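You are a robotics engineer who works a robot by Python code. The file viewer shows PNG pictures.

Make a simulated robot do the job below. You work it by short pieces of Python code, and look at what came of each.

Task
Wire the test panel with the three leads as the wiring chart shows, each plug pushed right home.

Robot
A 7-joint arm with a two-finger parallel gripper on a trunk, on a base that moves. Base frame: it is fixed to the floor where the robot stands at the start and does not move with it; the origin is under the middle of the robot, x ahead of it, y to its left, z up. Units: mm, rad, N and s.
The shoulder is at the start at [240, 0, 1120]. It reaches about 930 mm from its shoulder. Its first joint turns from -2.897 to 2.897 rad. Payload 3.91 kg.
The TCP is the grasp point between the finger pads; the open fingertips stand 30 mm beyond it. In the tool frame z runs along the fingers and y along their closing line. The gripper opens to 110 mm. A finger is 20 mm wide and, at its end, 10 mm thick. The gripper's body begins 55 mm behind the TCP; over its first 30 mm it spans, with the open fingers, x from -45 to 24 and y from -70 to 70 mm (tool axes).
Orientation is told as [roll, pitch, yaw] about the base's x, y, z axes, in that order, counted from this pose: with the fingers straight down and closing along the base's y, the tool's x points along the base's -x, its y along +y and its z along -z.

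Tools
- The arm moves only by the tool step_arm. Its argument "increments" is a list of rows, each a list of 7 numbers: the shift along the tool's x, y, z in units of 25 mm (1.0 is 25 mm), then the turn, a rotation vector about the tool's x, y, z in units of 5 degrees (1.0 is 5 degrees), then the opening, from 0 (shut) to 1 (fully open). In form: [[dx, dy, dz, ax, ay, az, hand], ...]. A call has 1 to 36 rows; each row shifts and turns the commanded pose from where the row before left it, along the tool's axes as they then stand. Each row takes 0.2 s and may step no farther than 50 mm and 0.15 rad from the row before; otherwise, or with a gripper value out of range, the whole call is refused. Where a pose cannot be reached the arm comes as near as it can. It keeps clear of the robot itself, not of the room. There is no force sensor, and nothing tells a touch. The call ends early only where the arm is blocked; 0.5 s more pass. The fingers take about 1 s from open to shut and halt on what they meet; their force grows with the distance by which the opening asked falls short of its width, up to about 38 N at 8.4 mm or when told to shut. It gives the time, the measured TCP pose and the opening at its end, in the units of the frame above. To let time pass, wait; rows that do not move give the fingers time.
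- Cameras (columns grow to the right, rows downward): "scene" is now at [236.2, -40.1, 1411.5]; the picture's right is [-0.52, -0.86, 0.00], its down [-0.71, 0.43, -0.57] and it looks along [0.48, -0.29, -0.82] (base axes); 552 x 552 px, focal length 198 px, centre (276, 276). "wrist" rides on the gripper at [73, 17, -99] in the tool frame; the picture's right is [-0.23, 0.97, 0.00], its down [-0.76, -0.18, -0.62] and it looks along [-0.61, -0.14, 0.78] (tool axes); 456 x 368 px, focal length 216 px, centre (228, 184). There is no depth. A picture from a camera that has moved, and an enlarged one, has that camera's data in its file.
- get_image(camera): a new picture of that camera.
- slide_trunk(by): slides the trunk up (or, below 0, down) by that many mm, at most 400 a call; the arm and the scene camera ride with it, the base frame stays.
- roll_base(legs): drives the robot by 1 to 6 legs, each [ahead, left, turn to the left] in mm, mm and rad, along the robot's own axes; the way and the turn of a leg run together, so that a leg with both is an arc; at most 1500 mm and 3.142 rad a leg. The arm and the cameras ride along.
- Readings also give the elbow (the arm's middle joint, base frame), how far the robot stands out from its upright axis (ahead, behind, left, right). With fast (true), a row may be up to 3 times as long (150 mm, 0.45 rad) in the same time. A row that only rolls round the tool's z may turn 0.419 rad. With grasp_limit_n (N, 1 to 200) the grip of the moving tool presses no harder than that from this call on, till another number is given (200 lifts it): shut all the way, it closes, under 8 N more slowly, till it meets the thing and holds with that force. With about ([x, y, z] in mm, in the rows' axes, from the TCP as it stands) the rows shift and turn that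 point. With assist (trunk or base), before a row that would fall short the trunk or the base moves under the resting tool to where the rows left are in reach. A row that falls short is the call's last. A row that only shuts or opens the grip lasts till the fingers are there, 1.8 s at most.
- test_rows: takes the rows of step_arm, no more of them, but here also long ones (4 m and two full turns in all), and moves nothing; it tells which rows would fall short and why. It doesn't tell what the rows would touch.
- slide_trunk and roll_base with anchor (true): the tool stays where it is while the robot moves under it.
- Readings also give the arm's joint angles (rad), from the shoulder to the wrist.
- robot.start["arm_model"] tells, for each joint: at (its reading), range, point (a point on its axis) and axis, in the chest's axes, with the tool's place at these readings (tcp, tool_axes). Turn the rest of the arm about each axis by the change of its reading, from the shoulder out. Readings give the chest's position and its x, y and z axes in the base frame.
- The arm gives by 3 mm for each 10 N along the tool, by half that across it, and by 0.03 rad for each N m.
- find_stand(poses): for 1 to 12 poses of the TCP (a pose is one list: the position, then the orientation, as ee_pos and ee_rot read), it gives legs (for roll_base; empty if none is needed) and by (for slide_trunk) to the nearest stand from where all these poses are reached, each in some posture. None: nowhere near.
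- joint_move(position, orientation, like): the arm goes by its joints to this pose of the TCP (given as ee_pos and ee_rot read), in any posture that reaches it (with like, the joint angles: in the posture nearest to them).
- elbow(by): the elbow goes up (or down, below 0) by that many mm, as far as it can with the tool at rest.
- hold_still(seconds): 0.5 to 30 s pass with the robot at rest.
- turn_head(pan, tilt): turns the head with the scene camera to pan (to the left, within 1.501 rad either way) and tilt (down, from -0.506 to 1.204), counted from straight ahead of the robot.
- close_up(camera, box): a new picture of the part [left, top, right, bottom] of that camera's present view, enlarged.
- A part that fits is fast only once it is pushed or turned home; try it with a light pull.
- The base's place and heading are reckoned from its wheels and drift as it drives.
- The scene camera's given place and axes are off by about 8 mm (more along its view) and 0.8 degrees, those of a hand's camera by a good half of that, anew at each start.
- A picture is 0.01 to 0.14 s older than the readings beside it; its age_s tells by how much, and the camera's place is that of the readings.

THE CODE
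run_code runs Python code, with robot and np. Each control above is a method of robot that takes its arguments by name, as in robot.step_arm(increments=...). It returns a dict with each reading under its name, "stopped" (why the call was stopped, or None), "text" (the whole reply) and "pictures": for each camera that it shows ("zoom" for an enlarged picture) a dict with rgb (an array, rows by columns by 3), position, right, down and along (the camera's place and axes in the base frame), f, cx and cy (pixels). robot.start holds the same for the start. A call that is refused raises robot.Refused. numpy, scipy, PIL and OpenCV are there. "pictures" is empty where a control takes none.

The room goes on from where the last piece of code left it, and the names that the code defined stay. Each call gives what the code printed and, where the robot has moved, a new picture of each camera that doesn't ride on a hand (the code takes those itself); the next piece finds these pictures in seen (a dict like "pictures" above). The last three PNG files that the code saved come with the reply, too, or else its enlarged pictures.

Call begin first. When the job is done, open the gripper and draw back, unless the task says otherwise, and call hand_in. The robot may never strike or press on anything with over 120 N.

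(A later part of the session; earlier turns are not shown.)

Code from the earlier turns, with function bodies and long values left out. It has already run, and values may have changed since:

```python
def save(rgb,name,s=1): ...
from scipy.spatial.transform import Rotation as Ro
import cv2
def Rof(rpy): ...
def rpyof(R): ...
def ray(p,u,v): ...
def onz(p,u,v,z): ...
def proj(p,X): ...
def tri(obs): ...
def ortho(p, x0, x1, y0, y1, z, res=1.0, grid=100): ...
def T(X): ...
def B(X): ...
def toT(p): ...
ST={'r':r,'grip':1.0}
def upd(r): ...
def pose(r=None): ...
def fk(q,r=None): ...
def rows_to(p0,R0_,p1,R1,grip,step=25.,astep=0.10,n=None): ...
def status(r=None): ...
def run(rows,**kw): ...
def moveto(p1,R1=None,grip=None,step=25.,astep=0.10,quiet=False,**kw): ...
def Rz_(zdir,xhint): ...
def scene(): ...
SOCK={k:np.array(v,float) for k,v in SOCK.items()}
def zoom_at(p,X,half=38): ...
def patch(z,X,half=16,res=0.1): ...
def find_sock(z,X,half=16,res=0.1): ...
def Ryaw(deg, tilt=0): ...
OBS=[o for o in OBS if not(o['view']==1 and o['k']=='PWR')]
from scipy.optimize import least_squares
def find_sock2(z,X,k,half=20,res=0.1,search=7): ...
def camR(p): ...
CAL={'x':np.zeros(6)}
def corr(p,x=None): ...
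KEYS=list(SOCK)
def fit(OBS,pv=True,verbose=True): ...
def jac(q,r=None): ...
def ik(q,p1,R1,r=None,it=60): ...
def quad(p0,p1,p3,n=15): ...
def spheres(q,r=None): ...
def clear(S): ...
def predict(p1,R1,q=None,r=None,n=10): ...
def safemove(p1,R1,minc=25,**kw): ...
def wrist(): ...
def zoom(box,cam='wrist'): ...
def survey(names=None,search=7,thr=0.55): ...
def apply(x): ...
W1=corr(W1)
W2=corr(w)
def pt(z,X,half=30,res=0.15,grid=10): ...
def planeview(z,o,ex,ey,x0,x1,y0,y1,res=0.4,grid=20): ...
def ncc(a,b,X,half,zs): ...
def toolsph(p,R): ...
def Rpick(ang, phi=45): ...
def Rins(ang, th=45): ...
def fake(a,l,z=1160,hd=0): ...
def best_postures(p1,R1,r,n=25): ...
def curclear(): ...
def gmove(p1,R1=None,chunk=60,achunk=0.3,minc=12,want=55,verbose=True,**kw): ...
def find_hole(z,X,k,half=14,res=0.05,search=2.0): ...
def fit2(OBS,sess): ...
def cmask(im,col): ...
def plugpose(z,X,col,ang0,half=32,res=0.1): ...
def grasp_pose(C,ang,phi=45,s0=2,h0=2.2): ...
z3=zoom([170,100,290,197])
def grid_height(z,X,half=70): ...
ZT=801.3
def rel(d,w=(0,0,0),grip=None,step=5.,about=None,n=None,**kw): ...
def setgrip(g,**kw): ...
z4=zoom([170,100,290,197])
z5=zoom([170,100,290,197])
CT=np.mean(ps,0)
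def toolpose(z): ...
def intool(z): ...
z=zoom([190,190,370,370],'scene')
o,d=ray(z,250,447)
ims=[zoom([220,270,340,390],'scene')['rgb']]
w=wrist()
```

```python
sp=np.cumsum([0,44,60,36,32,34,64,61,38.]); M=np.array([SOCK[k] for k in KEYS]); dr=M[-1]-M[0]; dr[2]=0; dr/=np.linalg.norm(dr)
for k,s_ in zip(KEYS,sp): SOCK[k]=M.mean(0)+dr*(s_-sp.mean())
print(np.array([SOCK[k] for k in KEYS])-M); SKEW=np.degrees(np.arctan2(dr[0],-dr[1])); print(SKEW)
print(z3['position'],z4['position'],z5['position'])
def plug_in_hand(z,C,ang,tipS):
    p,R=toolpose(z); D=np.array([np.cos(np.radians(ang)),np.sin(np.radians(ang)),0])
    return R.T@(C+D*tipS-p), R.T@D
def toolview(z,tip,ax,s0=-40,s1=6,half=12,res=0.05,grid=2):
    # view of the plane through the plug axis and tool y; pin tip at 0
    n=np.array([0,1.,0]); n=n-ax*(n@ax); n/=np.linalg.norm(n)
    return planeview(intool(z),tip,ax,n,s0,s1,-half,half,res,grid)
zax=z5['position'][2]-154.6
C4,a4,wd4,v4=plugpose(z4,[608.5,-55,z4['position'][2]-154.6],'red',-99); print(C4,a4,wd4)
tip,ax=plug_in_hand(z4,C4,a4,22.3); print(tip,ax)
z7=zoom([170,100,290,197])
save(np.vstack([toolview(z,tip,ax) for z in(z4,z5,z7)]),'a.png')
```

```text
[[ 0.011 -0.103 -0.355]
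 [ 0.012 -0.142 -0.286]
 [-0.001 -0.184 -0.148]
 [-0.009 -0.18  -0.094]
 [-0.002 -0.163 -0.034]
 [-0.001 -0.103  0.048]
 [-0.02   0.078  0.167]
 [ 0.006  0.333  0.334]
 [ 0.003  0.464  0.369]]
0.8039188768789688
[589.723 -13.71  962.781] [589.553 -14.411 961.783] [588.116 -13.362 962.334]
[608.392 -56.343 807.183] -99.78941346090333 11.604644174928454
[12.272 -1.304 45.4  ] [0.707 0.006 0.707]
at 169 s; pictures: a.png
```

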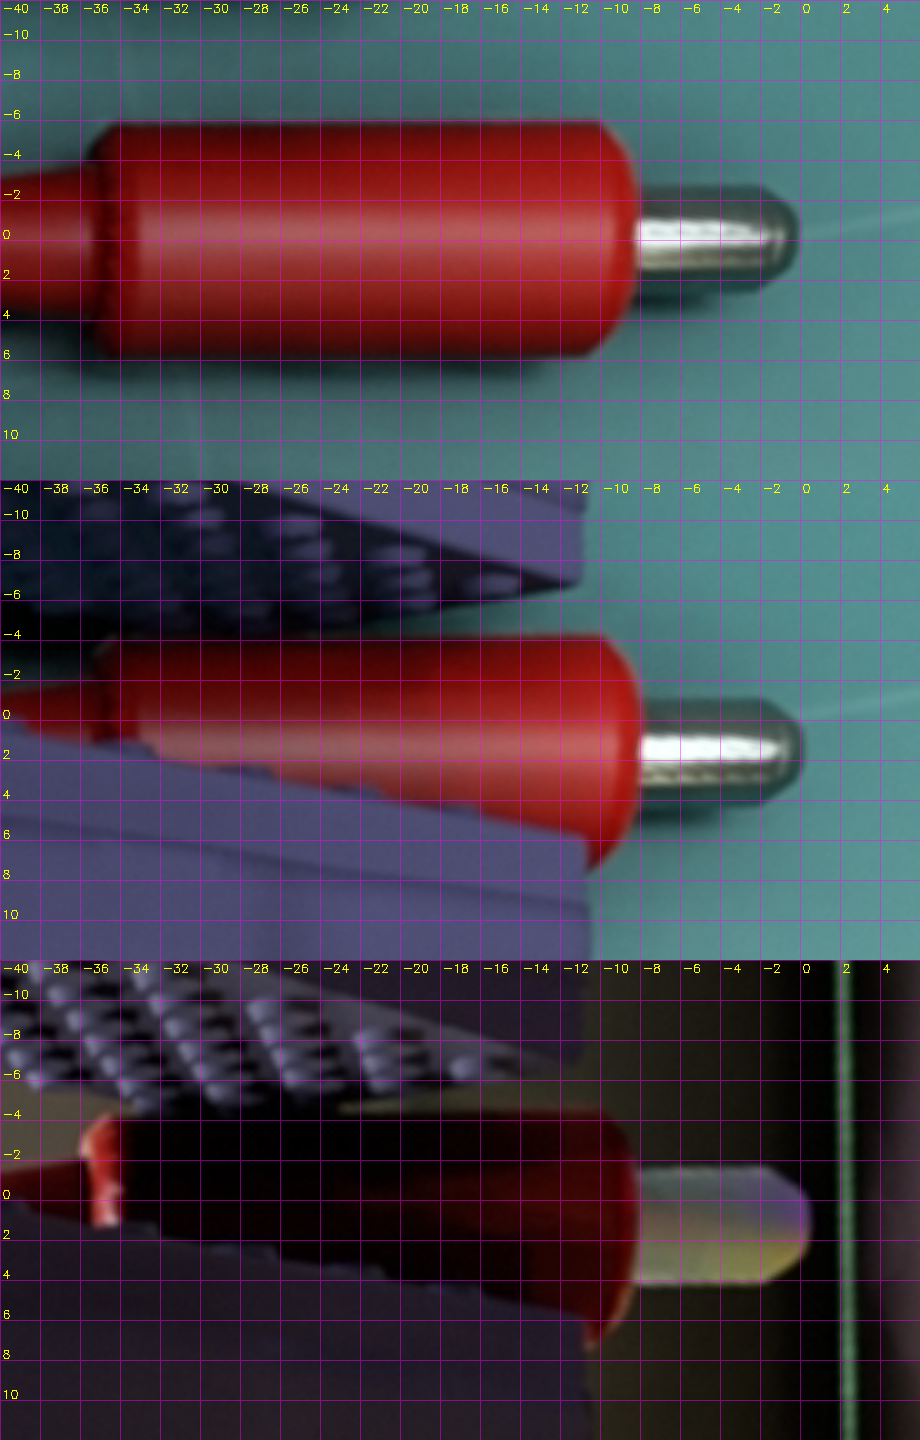

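```python
s=scene(); p,R=pose(); tip0=tip+np.array([0,1.3,0])
u,v=proj(s,p+R@[0,0,25]); zs1=zoom([u-46,v-46,u+46,v+46],'scene')
def crop_overlay(z,center,pts,halfpx=60,scale=7,lines=()):
    u,v=proj(z,center); u0,v0=int(u-halfpx),int(v-halfpx)
    M=np.array([[scale,0,-u0*scale+(scale-1)/2],[0,scale,-v0*scale+(scale-1)/2]],np.float32)
    im=cv2.warpAffine(z['rgb'],M,(2*halfpx*scale,)*2,flags=cv2.INTER_CUBIC)
    im=(255*(im/255.)**0.7).astype(np.uint8)
    out=[]
    for X in pts:
        a=(proj(z,X)-[u0,v0])*scale; out.append(a); cv2.drawMarker(im,(int(a[0]),int(a[1])),(0,255,0),0,10,1)
    return im,np.array(out)
pts=[p+R@np.array(X,float) for X in([-10,5,30],[-10,-5,30],[10,5,30],[10,-5,30],tip0,tip0-ax*9,tip0-ax*35,tip0-ax*44)]
im,o=crop_overlay(zs1,p+R@[0,0,25],pts); save(im,'a.png'); print(o, zs1['position'])
```

```text
[[522.554 514.842]
 [390.708 515.187]
 [458.472 476.156]
 [330.581 476.492]
 [399.048 681.283]
 [412.961 607.808]
 [454.338 389.302]
 [469.085 311.423]] [ 375.055 -339.94  1482.8  ]
at 169 s; pictures: a.png
```

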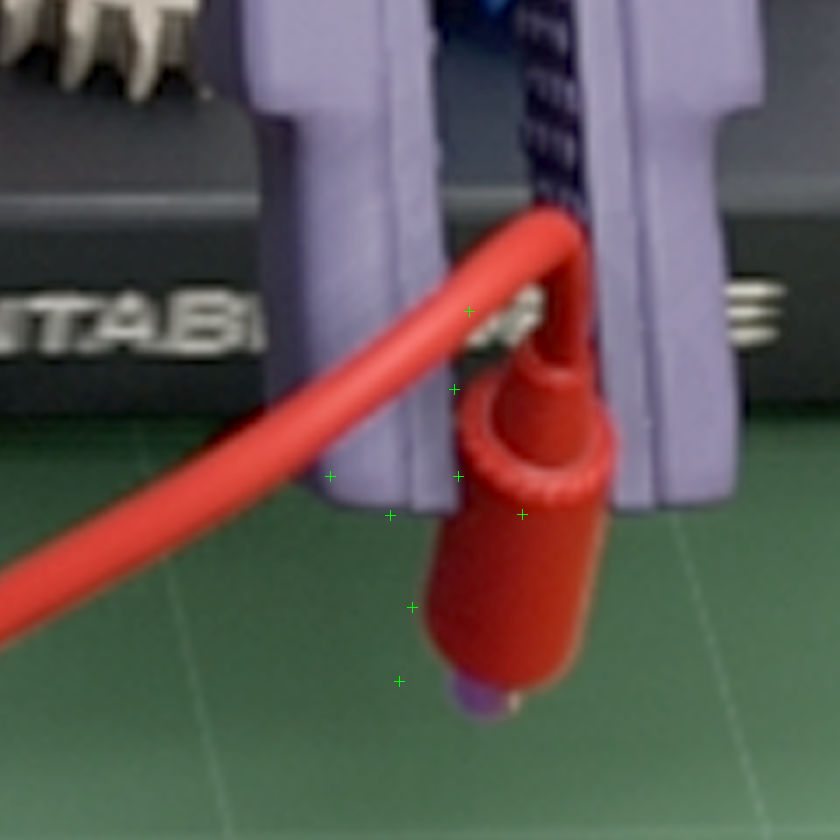

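```python
def keep_tip(R1,dz=0,pt_=(0,0,26)):
    p,R=pose(); return p+R@np.array(pt_,float)-R1@np.array(pt_,float)+[0,0,dz]
R1=Rins(65,45); gmove(keep_tip(R1,20),R1,verbose=False,step=8)
s=scene(); p,R=pose()
u,v=proj(s,p+R@[0,0,25]); zs2=zoom([u-46,v-46,u+46,v+46],'scene')
pts=[p+R@np.array(X,float) for X in([-10,5.8,30],[-10,-5.8,30],[10,5.8,30],[10,-5.8,30],tip0,tip0-ax*9,tip0-ax*35,tip0-ax*44)]
im,o=crop_overlay(zs2,p+R@[0,0,25],pts); save(im,'a.png'); print(o, zs2['position'])
z8=zoom([170,100,290,197]); save(np.vstack([toolview(z,tip,ax) for z in(z7,z8)]),'b.png')
```

```text
t 173.8 tcp [ 803.1 -480.2  978. ] z [-0.299 -0.643 -0.705] x [ 0.303  0.637 -0.709] w 10.4 q [-0.754, 1.941, 1.997, 1.74, 0.335, 0.984, -1.482] elb [ 616. -131. 1273.] stop None
[[588.    385.531]
 [553.608 501.373]
 [380.044 442.785]
 [343.417 557.127]
 [461.111 648.683]
 [476.135 573.243]
 [520.831 348.814]
 [536.767 268.794]] [ 375.055 -339.94  1484.   ]
at 174 s; pictures: scene, a.png, b.png
```

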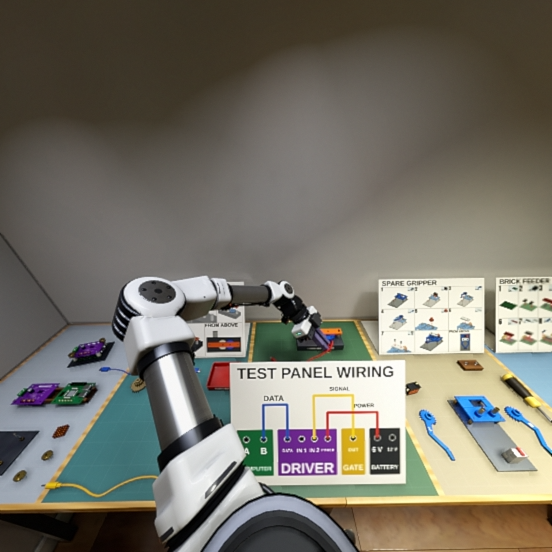

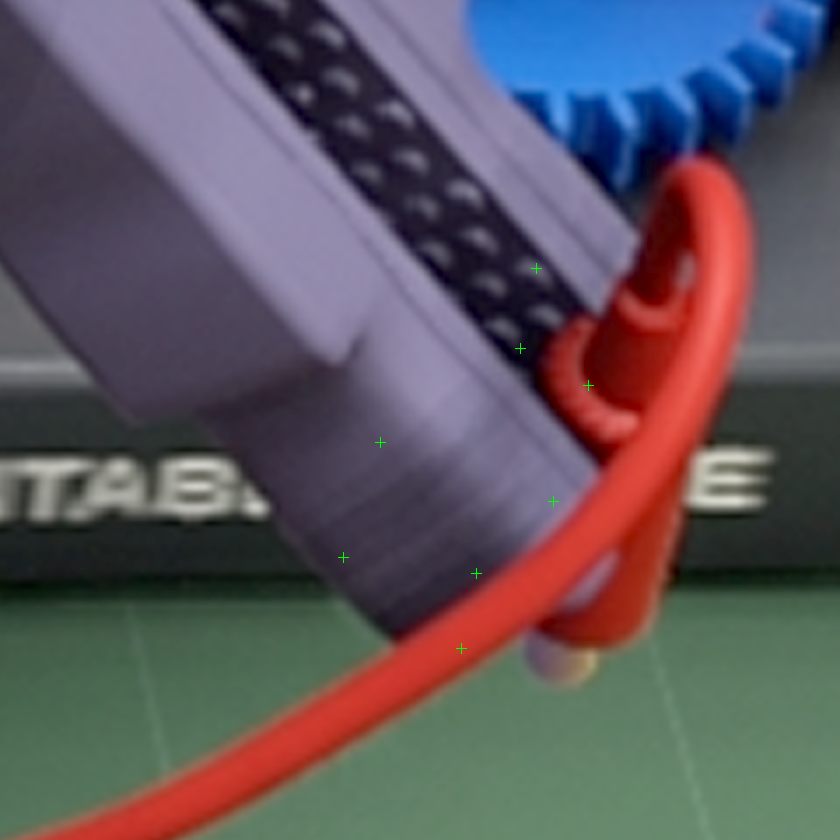

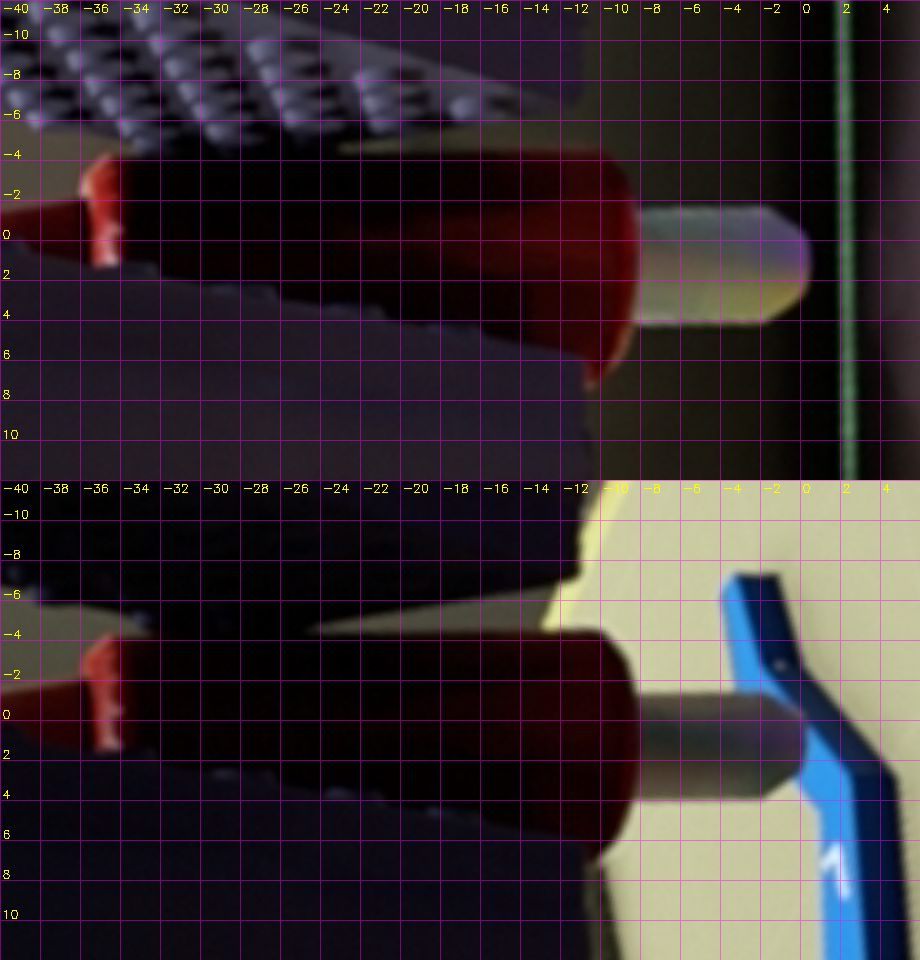

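```python
def onplane(z,u,v,ax_,val):
    o,d=ray(z,u,v); return o+d*(val-o[ax_])/d[ax_]
t3=intool(z3)
for nm,(u,v) in dict(Rtip=(515,310),Rstep=(707,451),Rstepin=(664,449),Ltip=(184,381),Lstep=(47,567)).items(): print(nm,onplane(t3,u/2,v/2,0,10).round(2))
yy=onplane(t3,184/2,381/2,0,10)[1]; print('L -x corner',onplane(t3,246/2,575/2,1,yy).round(2))
p,R=pose()
F=[[-10,-19.5,4.5],[10,-19.5,4.5],[-10,-5.5,0],[-10,-5.5,20],[-10,5.5,0],[-10,5.5,20],[10,-15.5,15]]
im,o=crop_overlay(zs2,p+R@[0,0,25],[p+R@np.array(X,float) for X in F]); print(o+[79.5,-3.5])
```

```text
Rtip [10.   15.71 26.96]
Rstep [10.   29.33 -1.82]
Rstepin [10.   26.23 -0.4 ]
Ltip [ 10.   -15.62  26.77]
Lstep [ 10.   -23.87   0.11]
L -x corner [-10.25 -15.62  23.22]
[[377.972 390.15 ]
 [168.431 449.295]
 [387.54  206.088]
 [552.152 398.936]
 [423.648  99.533]
 [585.922 290.176]
 [268.907 509.317]]
at 174 s; pictures: none, as the robot has not moved
```

```python
def crop(z,u,v,h=12,sc=20):
    u0,v0=int(u-h),int(v-h)
    M=np.array([[sc,0,-u0*sc+(sc-1)/2],[0,sc,-v0*sc+(sc-1)/2]],np.float32)
    im=cv2.warpAffine(z['rgb'],M,(2*h*sc,)*2,flags=cv2.INTER_CUBIC); im=(255*(im/255.)**0.6).astype(np.uint8)
    for i in range(0,2*h,2):
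        cv2.putText(im,str(u0+i),(i*sc,12),0,0.35,(255,255,0),1); cv2.putText(im,str(v0+i),(0,i*sc+4),0,0.35,(255,255,0),1)
        for j in range(0,2*h,2): cv2.circle(im,(i*sc,j*sc),1,(255,0,255),-1)
    return im
# zooms of the fully open fingers from the socket survey
cands=[]
for o in OBS:
    t=intool(o['z'])
    for nm,X in(('L',[10,-56,27]),('R',[10,56,27])):
        u,v=proj(t,X)
        if 25<u<430 and 25<v<343: cands.append((nm,o,u,v))
print([(c[0],c[1]['view'],c[1]['k']) for c in cands])
Ls=[c for c in cands if c[0]=='L'][-1:];Rs2=[c for c in cands if c[0]=='R'][-1:]
save(np.vstack([np.hstack([crop(c[1]['z'],c[2],c[3],24,10) for c in (Ls+Rs2)*2][:2]),np.hstack([crop(z3,92,190,24,10),crop(z3,257,155,24,10)])]),'a.png')
```

```text
[('R', 2, 'A'), ('R', 14, 'IN2'), ('R', 14, 'PWR')]
at 174 s; pictures: a.png
```

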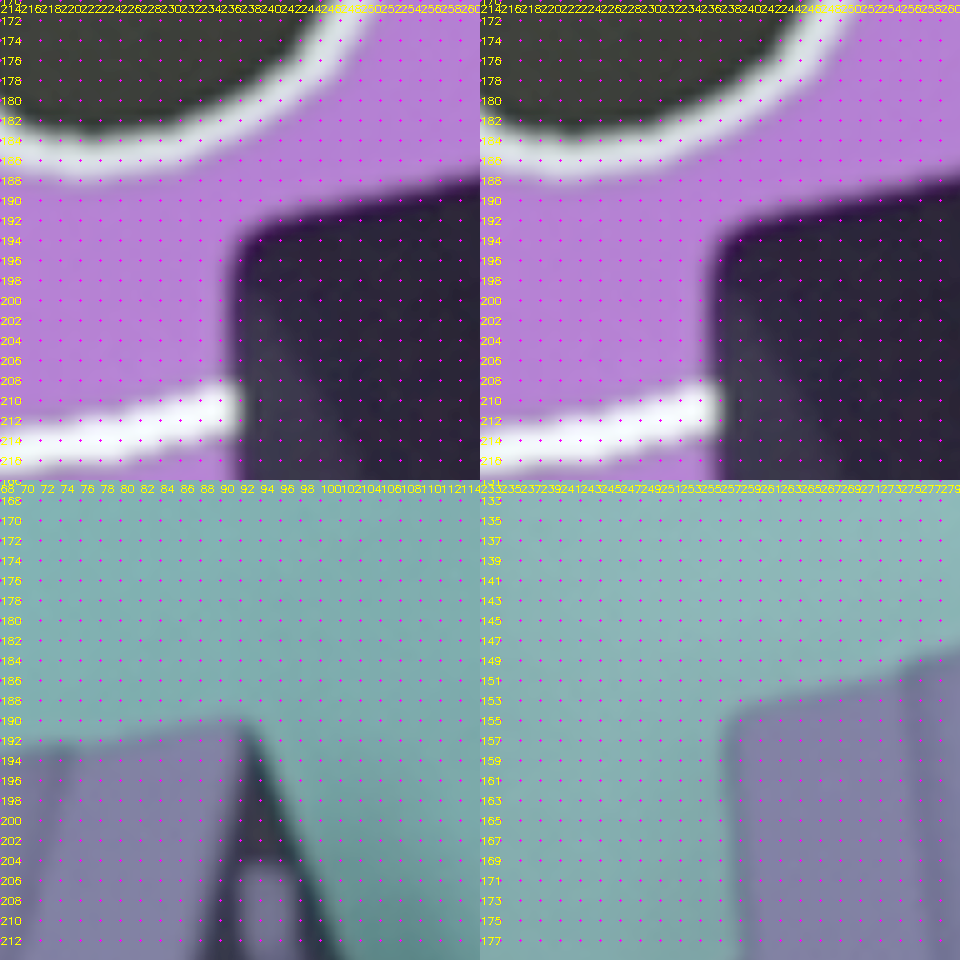

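```python
zo=intool(Rs2[0][1]['z']); zo=dict(zo); zo['position']=CT-np.array([0,(110-29.5)/2,0])
print(tri([(zo,235.2,192.6),(t3,257.2,153.9)]))
for op in(109.8,110.2):
    zo['position']=CT-np.array([0,(op-29.7)/2,0]); print(tri([(zo,235.2,192.6),(t3,257.2,153.9)]))
print(ray(t3,257.2,153.9), onplane(t3,92.7,189.3,0,10))
```

```text
(array([ 9.694, 15.626, 28.053]), [array([0. , 0.2]), array([-0. , -0.1])])
(array([10.037, 15.67 , 27.383]), [array([0. , 0.2]), array([-0. , -0.1])])
(array([ 9.694, 15.626, 28.053]), [array([0. , 0.2]), array([-0. , -0.1])])
(array([  78.616,   24.52 , -106.72 ]), array([-0.455, -0.059,  0.889])) [ 10.    -15.538  27.182]
at 174 s; pictures: none, as the robot has not moved
```

```python
FX,FZ=-0.3,28.0
def finger_lines(op):
    L=[]
    for sg in(1,-1):
        yi=sg*(op/2+0.85)
        for x in(FX+10,FX-10):
            L.append([[x,yi,-30],[x,yi,FZ]]); L.append([[x,yi+sg*13.5,-15],[x,yi+sg*13.5,FZ-28.3]])
        L.append([[FX+10,yi,FZ],[FX-10,yi,FZ]]); L.append([[FX+10,yi+sg*13.5,FZ-28.3],[FX-10,yi+sg*13.5,FZ-28.3]])
    return [np.array(l,float) for l in L]
PROF={'red':[(0,1.3),(-2,2.7),(-10,5.75),(-34,5.75),(-44,2.5)]}
def plug_lines(tip,ax,col='red'):
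    n=np.array([0,1.,0]); n=n-ax*(n@ax); n/=np.linalg.norm(n); m=np.cross(ax,n); t=np.linspace(0,2*np.pi,33)[:,None]
    return [tip+ax*s+r*(np.cos(t)*n+np.sin(t)*m) for s,r in PROF[col]]
def overlay(z,pR,lines,center,off=(0,0),halfpx=50,scale=8,gam=0.7):
    p,R=pR; u,v=proj(z,p+R@center)+off; u0,v0=int(u-halfpx),int(v-halfpx)
    M=np.array([[scale,0,-u0*scale+(scale-1)/2],[0,scale,-v0*scale+(scale-1)/2]],np.float32)
    im=cv2.warpAffine(z['rgb'],M,(2*halfpx*scale,)*2,flags=cv2.INTER_CUBIC); im=(255*(im/255.)**gam).astype(np.uint8)
    for l in lines:
        P=np.array([(proj(z,p+R@X)+off-[u0,v0])*scale for X in l]); cv2.polylines(im,[P.round().astype(np.int32)],False,(0,255,0) if len(l)>2 else (255,255,0),1,cv2.LINE_AA)
    return im
tip0=tip+[0,1.3,0]
L=finger_lines(10.3)+plug_lines(tip0,ax)
save(np.hstack([overlay(zs1,zs1['pose'],L,np.array([0,0,22.]),(11,2.3)),overlay(zs2,zs2['pose'],L,np.array([0,0,22.]),(11.2,1.5))]),'a.png')
```

```text
at 174 s; pictures: a.png
```

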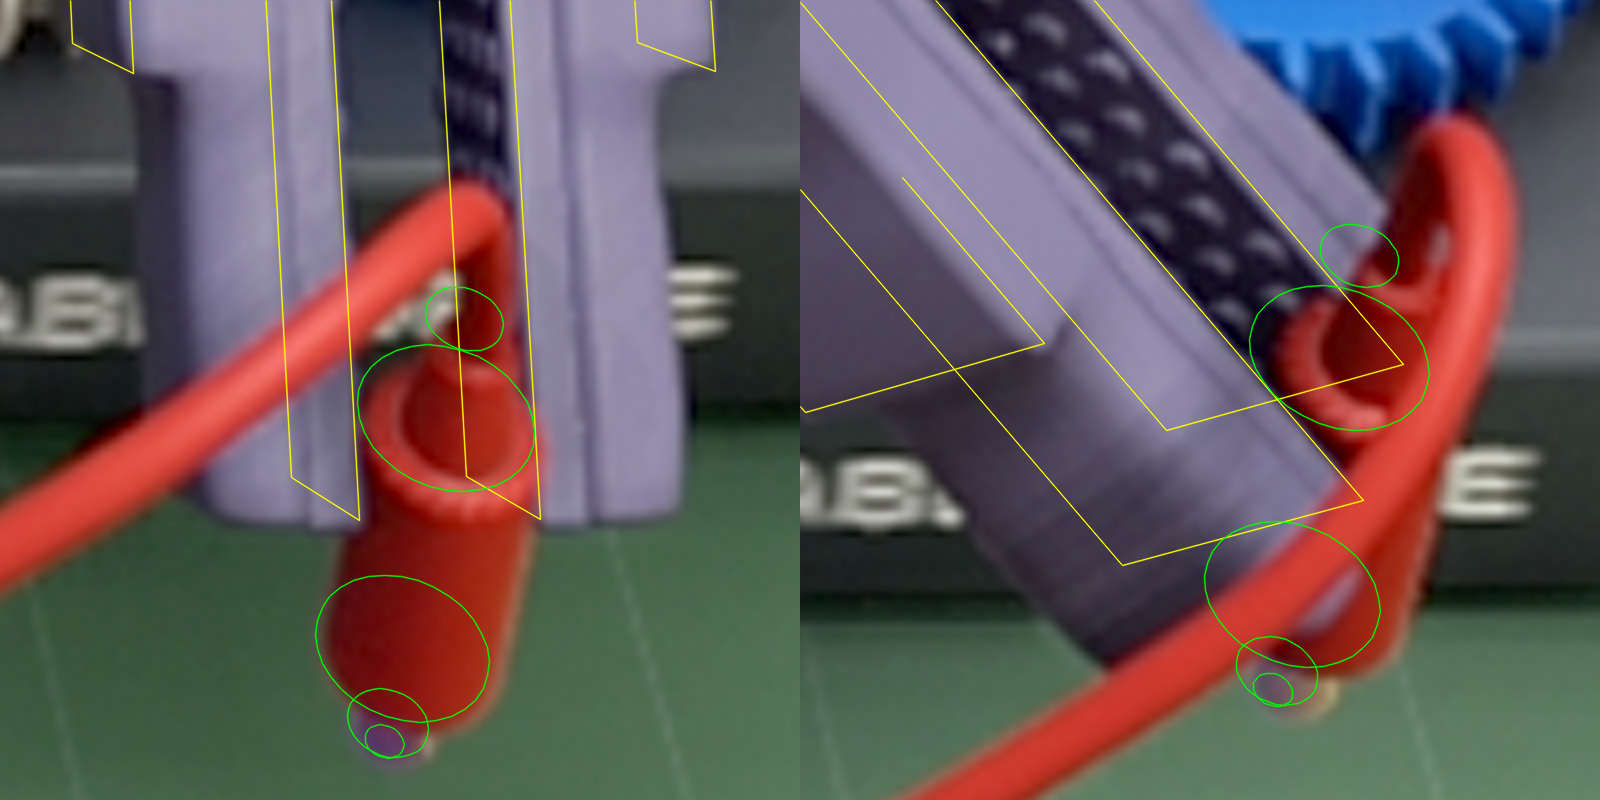

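```python
def localize(names,verbose=True):
    w=wrist(); obs=[]
    for k in names:
        u,v=proj(w,SOCK[k])
        if not(10<u<446 and 10<v<215): continue
        z=zoom_at(w,SOCK[k]); P,sc,im=find_hole(z,SOCK[k],k,search=5)
        if sc>0.58: obs.append((k,z,proj(z,P),sc))
    def res(x):
        out=[]
        for k,z,uv,sc in obs:
            c=corr(z,CAL['x']+x); out+=list((proj(c,SOCK[k])-uv)*np.linalg.norm(SOCK[k]-c['position'])/c['f']/0.05)
        return np.array(out+list(x/[1,1,1,2,2,2]))
    s=least_squares(res,np.zeros(6),loss='soft_l1',f_scale=2)
    if verbose: print('loc',[(o[0],round(float(o[3]),2)) for o in obs],s.x.round(2),'res',(s.fun[:-6]*0.05).round(2))
    ST['dx']=s.x
    return corr(w,CAL['x']+s.x)
def lz(box): return corr(zoom(box),CAL['x']+ST['dx'])
HP={}
def hp_world(w):
    p,R=toolpose(w); return p+R@HP['tip'],R@HP['ax']
def Rfor(ang,ax):
    # tool orientation that stands the held plug upright, wrist leaning towards ang
    R=Rins(ang,np.degrees(np.arctan2(ax[0],ax[2]))); a=R@ax; v=np.cross(a,[0,0,-1.])
    return Ro.from_rotvec(v).as_matrix()@R
def aim(k,dz,names,R1=None,move=True,step=4):
    w=localize(names); t,a=hp_world(w); e=SOCK[k]+[0,0,dz]-t
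    p,R=toolpose(w); wv=np.zeros(3) if R1 is None else Ro.from_matrix(R1@R.T).as_rotvec()
    print('tip-socket',(t-SOCK[k]).round(2),'axis',a.round(3),'turn',wv.round(3))
    if move: rel(e,wv,step=step,about=HP['tip'])
    return w
def look(k,name='a.png',half=38,sc=2,mark=True):
    w=corr(wrist(),CAL['x']+ST['dx']); z=corr(zoom_at(w,SOCK[k]+[0,0,8],half),CAL['x']+ST['dx'])
    im=cv2.resize(z['rgb'],None,fx=sc,fy=sc,interpolation=cv2.INTER_CUBIC); im=(255*(im/255.)**0.75).astype(np.uint8)
    if mark:
        t,a=hp_world(z)
        for X,c in((t,(0,255,0)),([t[0],t[1],SOCK[k][2]],(255,255,0)),(SOCK[k],(255,0,0))):
            u,v=proj(z,X)*sc; cv2.drawMarker(im,(int(u),int(v)),c,0,12,1)
    im=im[::-1,::-1].copy()
    if name: save(im,name)
    return im
f=np.radians(47.5); HP.update(tip=tip+np.array([0,1.25,0])-0.15*ax,ax=np.array([np.sin(f),0,np.cos(f)]))
RI=Rfor(0,HP['ax'])
gmove(SOCK['PWR']+[0,0,60]-RI@HP['tip'],RI,verbose=False,step=8,chunk=40)
gmove(SOCK['PWR']+[0,0,14]-RI@HP['tip'],RI,verbose=False,step=8,chunk=25); print(curclear())
NM=['DATA','IN1','IN2','PWR','6V']
aim('PWR',8,NM,RI); aim('PWR',8,NM,RI,move=False)
look('PWR'); z9=zoom([170,100,290,197]); save(np.vstack([toolview(z,tip,ax) for z in(z8,z9)]),'b.png')
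```

```text
t 179.2 tcp [ 815.1 -497.6  946.2] z [-0.733  0.004 -0.68 ] x [ 0.68   0.    -0.733] w 10.4 q [-0.211, 1.806, 2.189, 1.15, 0.527, 1.778, -0.681] elb [ 700. -293. 1221.] stop None
t 182.3 tcp [ 814.9 -497.7  903.1] z [-0.738  0.002 -0.675] x [ 0.675  0.001 -0.738] w 10.4 q [-0.099, 1.82, 2.438, 1.101, 0.374, 1.689, -0.543] elb [ 704. -329. 1219.] stop None
{'chart': 73, 'signL': 204, 'signR': 169, 'model': 20, 'wall': 58}
loc [('DATA', 0.64), ('IN1', 0.84), ('IN2', 0.86), ('PWR', 0.88), ('6V', 0.89)] [ 0.17 -0.09  0.58 -0.28 -2.92  1.71] res [-0.05  0.02  0.1  -0.03 -0.   -0.01 -0.03  0.01  0.    0.01]
tip-socket [-0.8  -0.65 15.68] axis [-0.001 -0.    -1.   ] turn [ 0.    -0.001  0.001]
loc [('DATA', 0.65), ('IN1', 0.83), ('IN2', 0.88), ('PWR', 0.91), ('6V', 0.91)] [ 0.84  0.69  0.7  -0.5  -0.71  2.09] res [-0.01 -0.01  0.01  0.01 -0.01 -0.    0.01 -0.   -0.    0.  ]
tip-socket [-0.52 -0.1   8.05] axis [-0.003 -0.001 -1.   ] turn [ 0.001 -0.003  0.001]
at 183 s; pictures: scene, a.png, b.png
```

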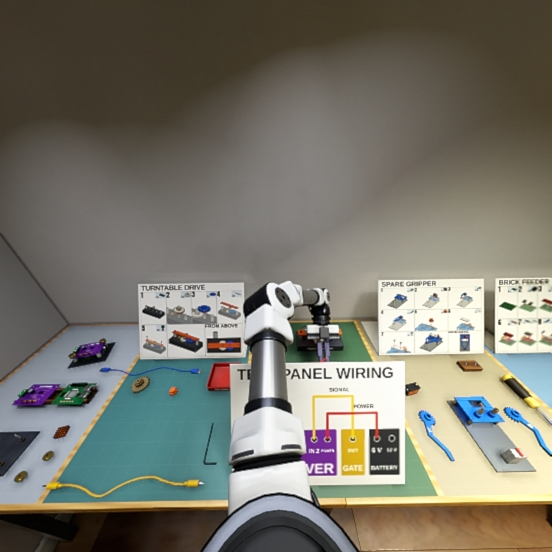

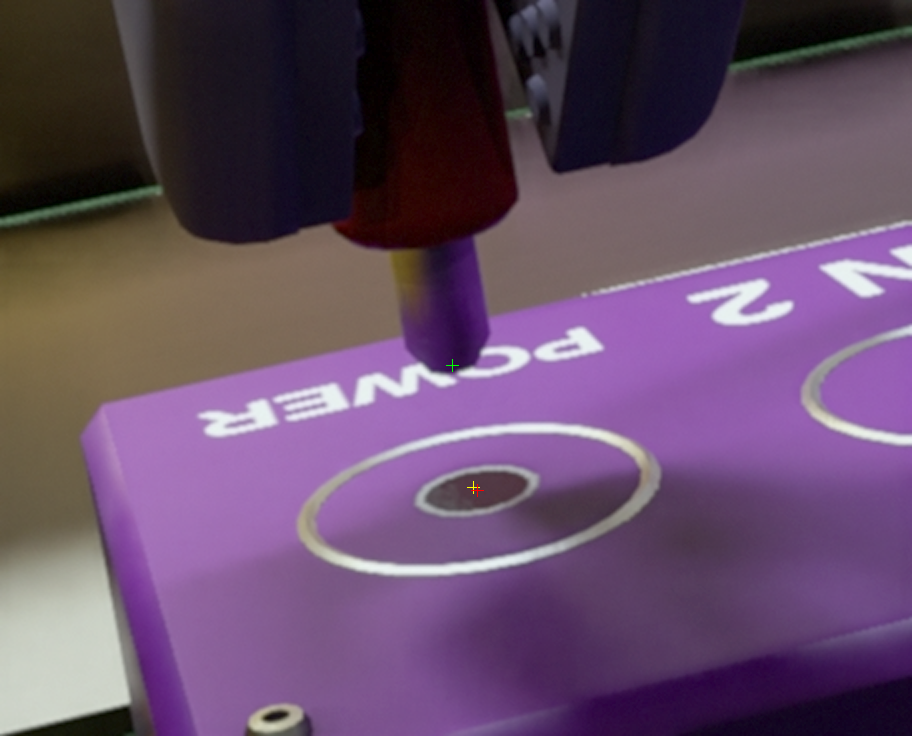

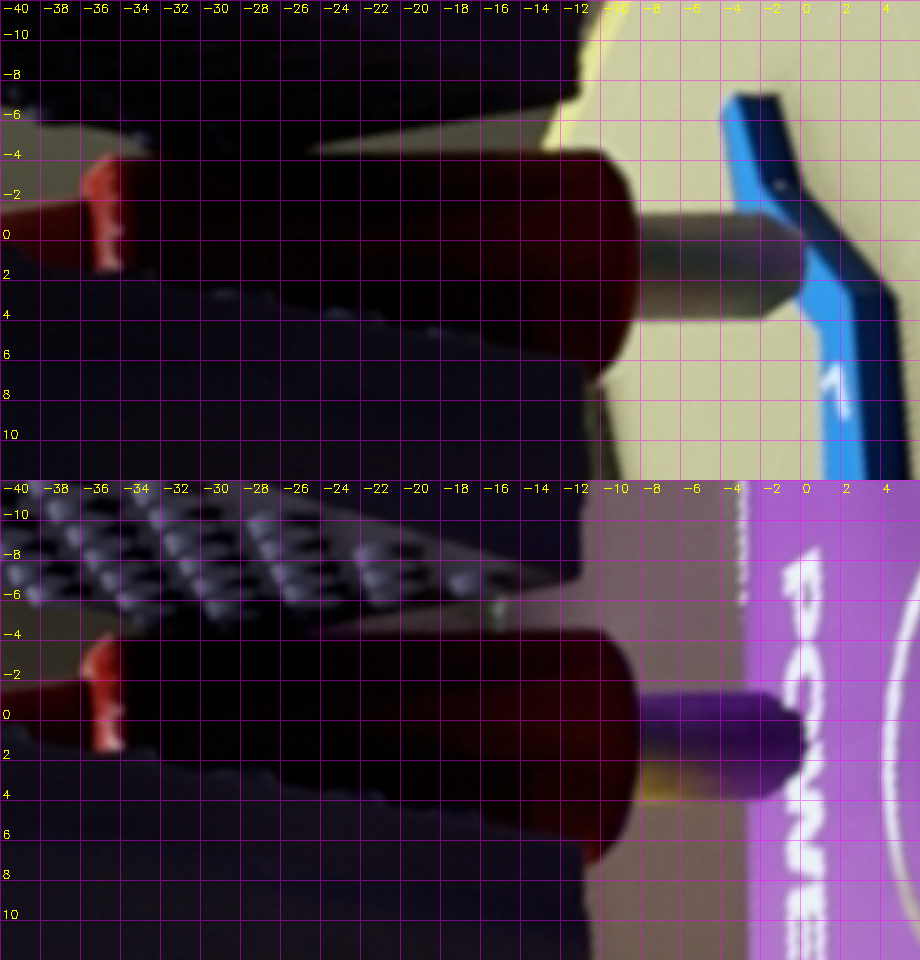

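```python
print('bar',tri([(corr(W1),240.2,150),(corr(W2),139,133)])[0],tri([(corr(W1),172.7,165),(corr(W2),47.5,22.5)])[0])
def toolsph(p,R):
    S=[]
    for y in(-48,-24,0,24,48):
        S.append([10,y,-68,17]);S.append([-10,y,-68,17]); S.append([0,y*0.8,-88,26])
    S+= [[-30,0,-70,20],[0,0,-120,35],[0,0,-150,38],[0,0,-205,52],[79,18,-112,18],[55,15,-125,12],[0,0,18,13],[0,0,-5,18],[0,0,-30,20]]
    S=np.array(S,float); return np.hstack([p+S[:,:3]@R.T,S[:,3:]])
RI=Rfor(-40,HP['ax'])
print(predict(SOCK['PWR']+[0,0,-10]-RI@HP['tip'],RI), clear(toolsph(SOCK['PWR']+[0,0,-10]-RI@HP['tip'],RI)))
rel([0,0,15])
gmove(SOCK['PWR']+[0,0,20]-RI@HP['tip'],RI,verbose=True,step=8,chunk=25,achunk=0.2)
NM=['DATA','IN1','IN2','PWR','OUT']
aim('PWR',5,NM,RI); aim('PWR',5,NM,RI,move=False)
look('PWR'); z9=zoom([170,100,290,197]); save(np.vstack([toolview(z,tip,ax) for z in(z8,z9)]),'b.png')
```

```text
bar [ 946.322 -432.48   872.982] [ 947.268 -589.574  876.038]
(array([ 0.084,  1.754,  2.413,  1.071,  0.784,  1.801, -0.14 ]), np.float64(8.560915864761478e-07), {'chart': 52, 'signL': 204, 'signR': 71, 'model': 7, 'wall': 58}) {'chart': 105.19638378832404, 'signL': 271.3120738142576, 'signR': 70.81207293345047, 'model': 21.27377194355617, 'wall': 98.75588847452707}
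[ 815. -501.  908.] [-0.11  1.74  2.27  1.07  0.6   1.8  -0.52] [ 704. -324. 1201.] chest z 1161.5 {'chart': 57, 'signL': 213, 'signR': 145, 'model': 31, 'wall': 59}
[ 810. -506.  911.] [-0.06  1.75  2.27  1.08  0.69  1.83 -0.41] [ 703. -344. 1202.] chest z 1161.5 {'chart': 60, 'signL': 230, 'signR': 117, 'model': 33, 'wall': 70}
[ 811. -508.  908.] [-0.02  1.75  2.28  1.09  0.77  1.86 -0.3 ] [ 706. -356. 1206.] chest z 1161.5 {'chart': 60, 'signL': 244, 'signR': 97, 'model': 32, 'wall': 81}
[ 809. -515.  906.] [ 0.03  1.75  2.28  1.1   0.86  1.88 -0.19] [ 703. -374. 1206.] chest z 1161.5 {'chart': 60, 'signL': 262, 'signR': 76, 'model': 39, 'wall': 98}
t 187.4 tcp [ 808.6 -515.2  906.4] z [-0.568  0.479 -0.67 ] x [ 0.51  -0.434 -0.743] w 10.4 q [0.028, 1.754, 2.285, 1.103, 0.859, 1.876, -0.19] elb [ 703. -374. 1206.] stop None
loc [('DATA', 0.7), ('IN1', 0.78), ('IN2', 0.85), ('PWR', 0.93), ('OUT', 0.9)] [ 0.04  1.21  0.44 -0.21 -0.84  0.64] res [ 0.   -0.   -0.    0.01 -0.   -0.02 -0.   -0.01  0.01  0.01]
tip-socket [-1.07 -0.21 20.26] axis [-0.006  0.003 -1.   ] turn [-0.003 -0.005  0.005]
loc [('DATA', 0.66), ('IN1', 0.71), ('IN2', 0.76), ('PWR', 0.78), ('OUT', 0.7)] [-0.48 -0.39  1.03  0.56 -2.63  0.78] res [-0.02  0.01 -0.01  0.05  0.09 -0.16 -0.07 -0.01  0.01  0.03]
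tip-socket [0.66 0.25 4.97] axis [ 0.005  0.003 -1.   ] turn [-0.003  0.005 -0.005]
at 189 s; pictures: scene, a.png, b.png
```

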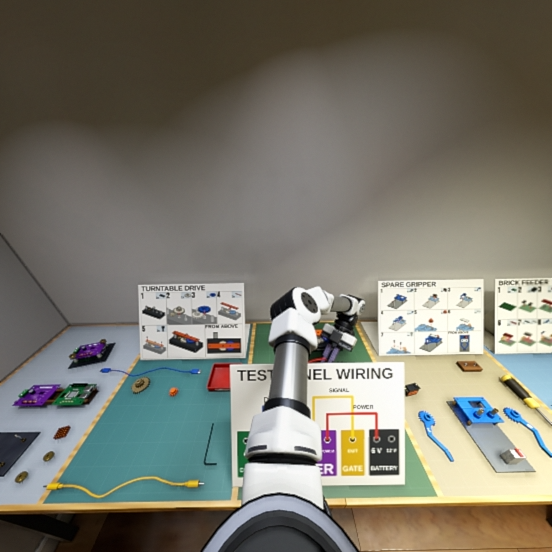

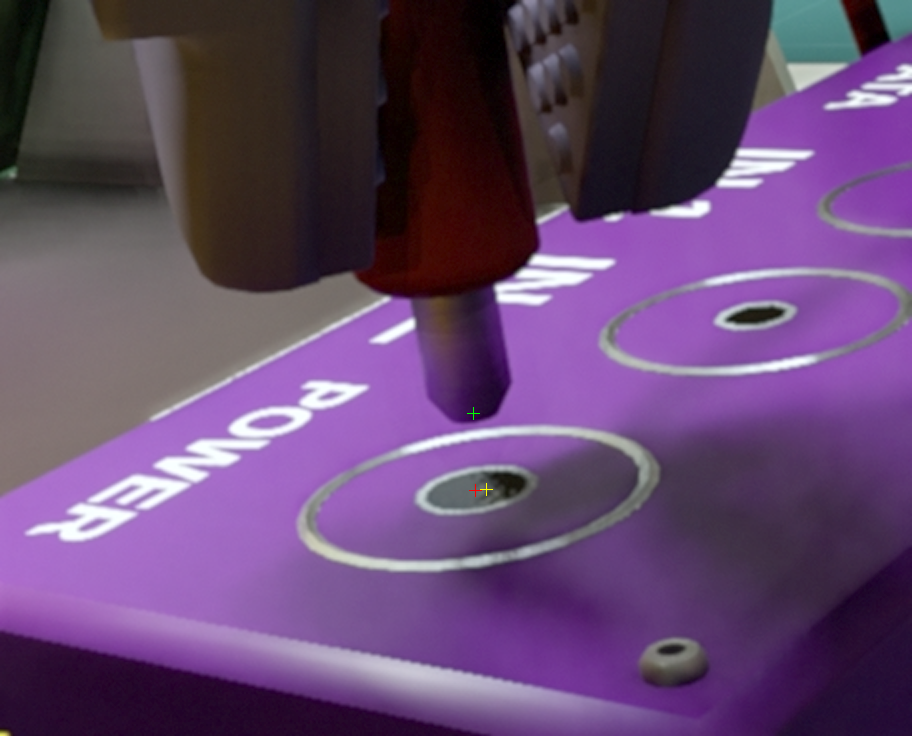

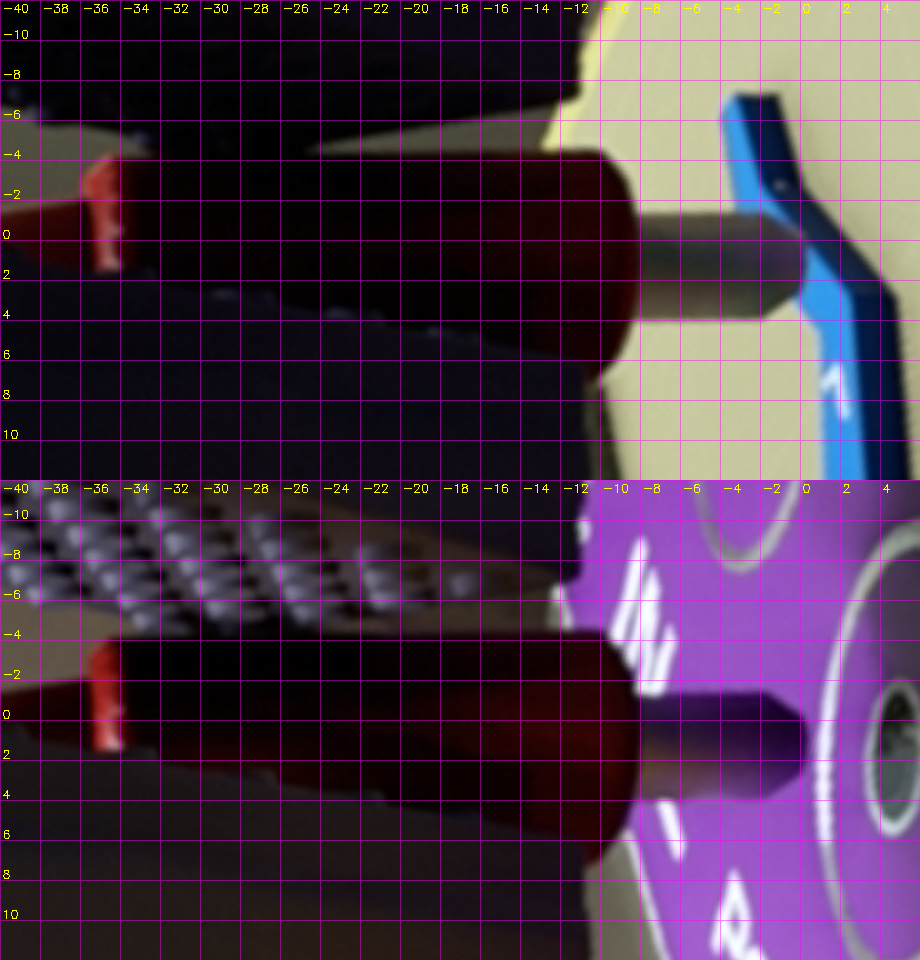

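```python
aim('PWR',2,NM); aim('PWR',2,NM,move=False); i1=look('PWR',None,30,1.5)
aim('PWR',-1,NM); aim('PWR',2,NM,move=False); i2=look('PWR',None,30,1.5)
save(np.hstack([i1,i2]),'a.png')
```

```text
loc [('DATA', 0.66), ('IN1', 0.71), ('IN2', 0.76), ('PWR', 0.78), ('OUT', 0.7)] [-0.5  -0.36  1.    0.63 -2.57  0.84] res [ 0.    0.01 -0.04  0.05  0.11 -0.16 -0.06 -0.01  0.01  0.03]
tip-socket [0.69 0.23 4.98] axis [ 0.005  0.003 -1.   ] turn [0. 0. 0.]
loc [('DATA', 0.66), ('IN1', 0.7), ('IN2', 0.79), ('PWR', 0.63), ('OUT', 0.75)] [-1.25  1.45  1.61  1.27 -1.11  1.95] res [-0.01  0.02  0.04 -0.12 -0.04  0.06 -0.   -0.    0.01  0.01]
tip-socket [-0.31 -0.03  1.92] axis [ 0.     0.002 -1.   ] turn [0. 0. 0.]
loc [('DATA', 0.66), ('IN1', 0.7), ('IN2', 0.79), ('PWR', 0.63), ('OUT', 0.75)] [-1.25  1.45  1.61  1.27 -1.11  1.95] res [-0.01  0.02  0.04 -0.12 -0.04  0.06 -0.   -0.    0.01  0.01]
tip-socket [-0.31 -0.03  1.92] axis [ 0.     0.002 -1.   ] turn [0. 0. 0.]
loc [('DATA', 0.66), ('IN1', 0.71), ('IN2', 0.77), ('OUT', 0.71)] [-0.48  0.77 -0.41  3.33  2.94  2.08] res [ 0.11 -0.1  -0.14  0.08 -0.01  0.02  0.02 -0.01]
tip-socket [-0.1  -0.35  0.29] axis [-0.  0. -1.] turn [0. 0. 0.]
at 190 s; pictures: scene, a.png
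```

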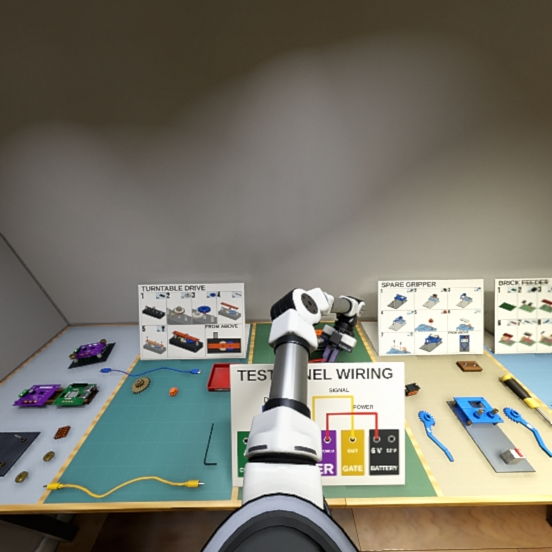

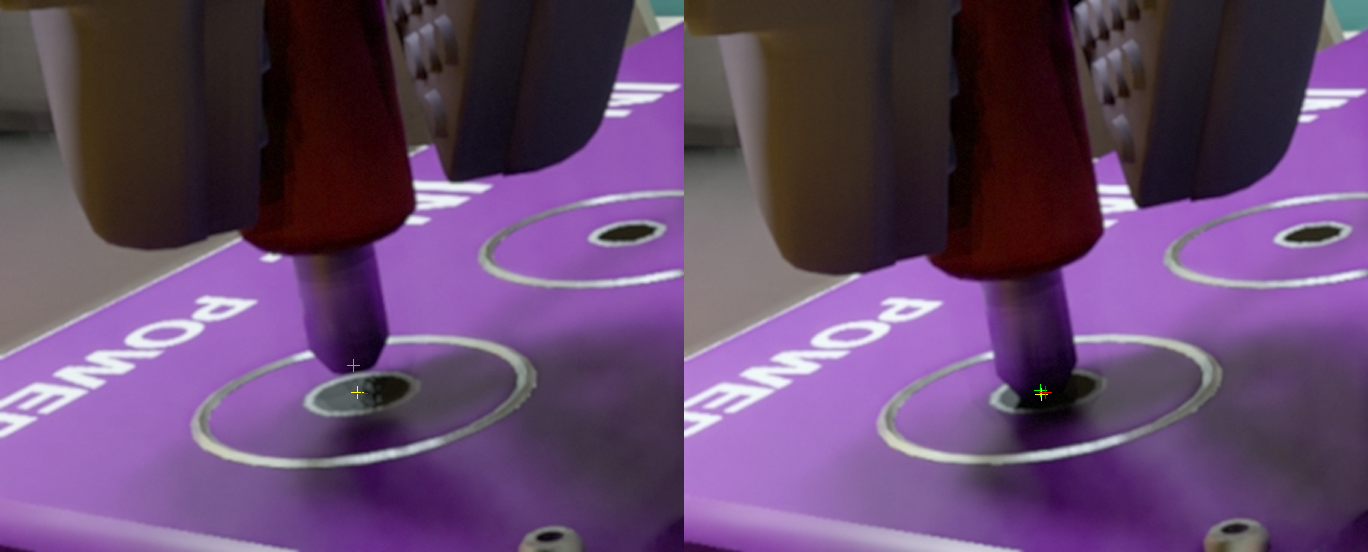

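```python
NM=['DATA','IN1','IN2','OUT']
ims=[]
for d in([0.2,0.4,-2],[0,0,-2]):
    rel(d); status(); aim('PWR',2,NM,move=False); ims.append(look('PWR',None,30,1.5))
save(np.hstack(ims),'a.png')
```

```text
t 190.1 tcp [ 809.2 -514.3  885.4] z [-0.567  0.475 -0.673] x [ 0.52  -0.426 -0.74 ] w 10.4 q [0.037, 1.714, 2.295, 1.073, 0.876, 1.855, -0.192] elb [ 706. -379. 1189.] stop None
loc [('DATA', 0.64), ('IN1', 0.7), ('IN2', 0.76), ('OUT', 0.68)] [-1.73  0.55 -0.4   3.23  4.44  1.41] res [ 0.17 -0.1  -0.12  0.09 -0.03  0.01  0.02 -0.01]
tip-socket [ 0.18 -0.01 -1.55] axis [ 0.     0.001 -1.   ] turn [0. 0. 0.]
t 190.6 tcp [ 809.5 -513.5  883.9] z [-0.571  0.469 -0.674] x [ 0.518 -0.431 -0.739] w 10.4 q [0.035, 1.71, 2.293, 1.07, 0.876, 1.854, -0.188] elb [ 706. -377. 1191.] stop None
loc [('DATA', 0.64), ('IN1', 0.7), ('IN2', 0.76), ('OUT', 0.68)] [-2.17  0.64 -0.45  1.59  4.26  0.41] res [ 0.11 -0.1  -0.11  0.09 -0.02  0.02  0.01 -0.02]
tip-socket [ 0.03  0.08 -2.52] axis [-0.002 -0.003 -1.   ] turn [0. 0. 0.]
at 191 s; pictures: scene, a.png
```

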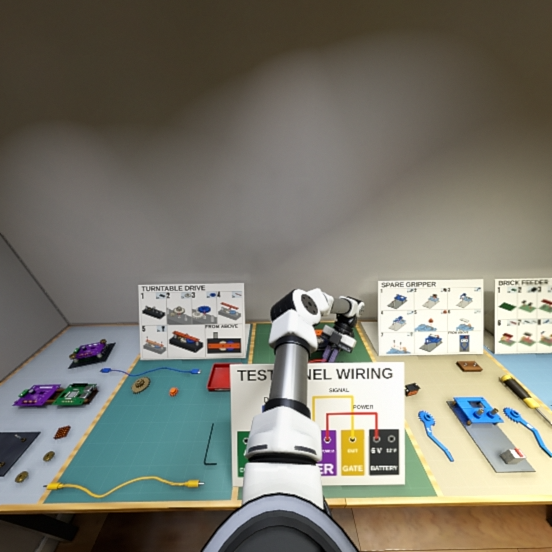

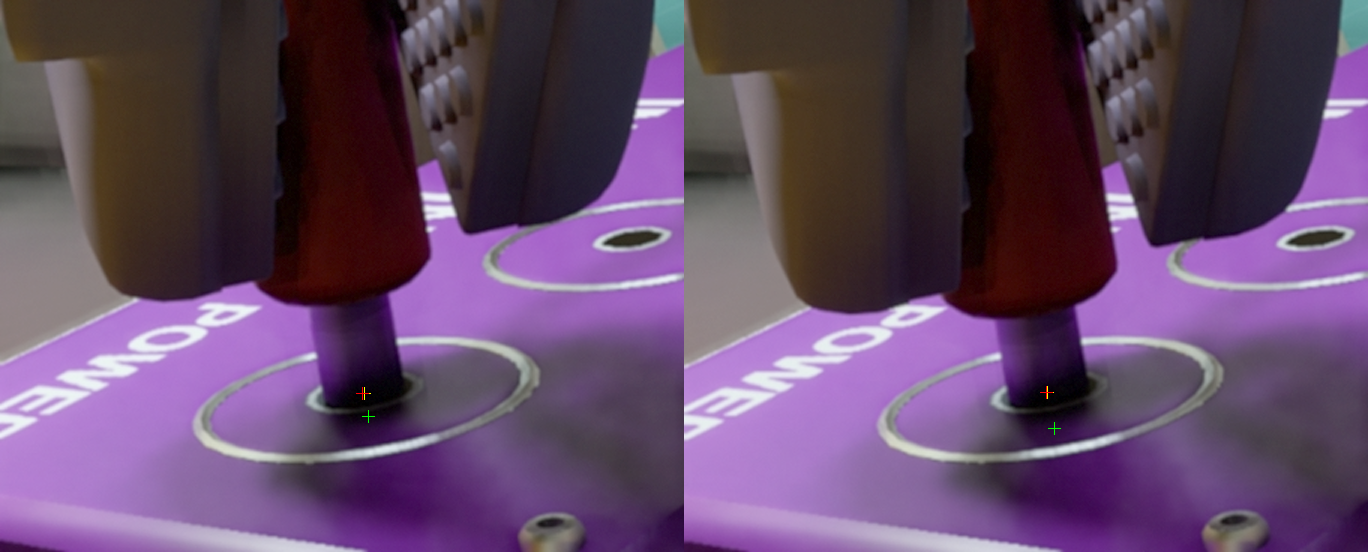

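```python
ims=[]
for d in([0,0,-3],[0,0,-3]):
    rel(d,step=1.5); status(); aim('PWR',2,NM,move=False); ims.append(look('PWR',None,30,1.5))
save(np.hstack(ims),'a.png')
```

```text
t 191.1 tcp [ 809.7 -514.4  882.5] z [-0.573  0.472 -0.67 ] x [ 0.514 -0.43  -0.743] w 10.4 q [0.038, 1.705, 2.295, 1.061, 0.876, 1.859, -0.183] elb [ 706. -378. 1188.] stop None
loc [] [0. 0. 0. 0. 0. 0.] res []
tip-socket [-0.19 -1.63 -5.7 ] axis [-0.007  0.    -1.   ] turn [0. 0. 0.]
t 191.7 tcp [ 808.8 -513.5  881.5] z [-0.572  0.472 -0.67 ] x [ 0.516 -0.428 -0.742] w 10.4 q [0.042, 1.7, 2.297, 1.056, 0.878, 1.861, -0.183] elb [ 706. -380. 1186.] stop None
loc [('DATA', 0.62), ('IN1', 0.68), ('IN2', 0.59), ('OUT', 0.67)] [ 0.3   0.28  0.27  0.95 -1.73  1.5 ] res [ 0.   -0.02 -0.06  0.03  0.07 -0.01 -0.01  0.  ]
tip-socket [-0.54  0.54 -5.29] axis [-0.009  0.003 -1.   ] turn [0. 0. 0.]
at 192 s; pictures: scene, a.png
```

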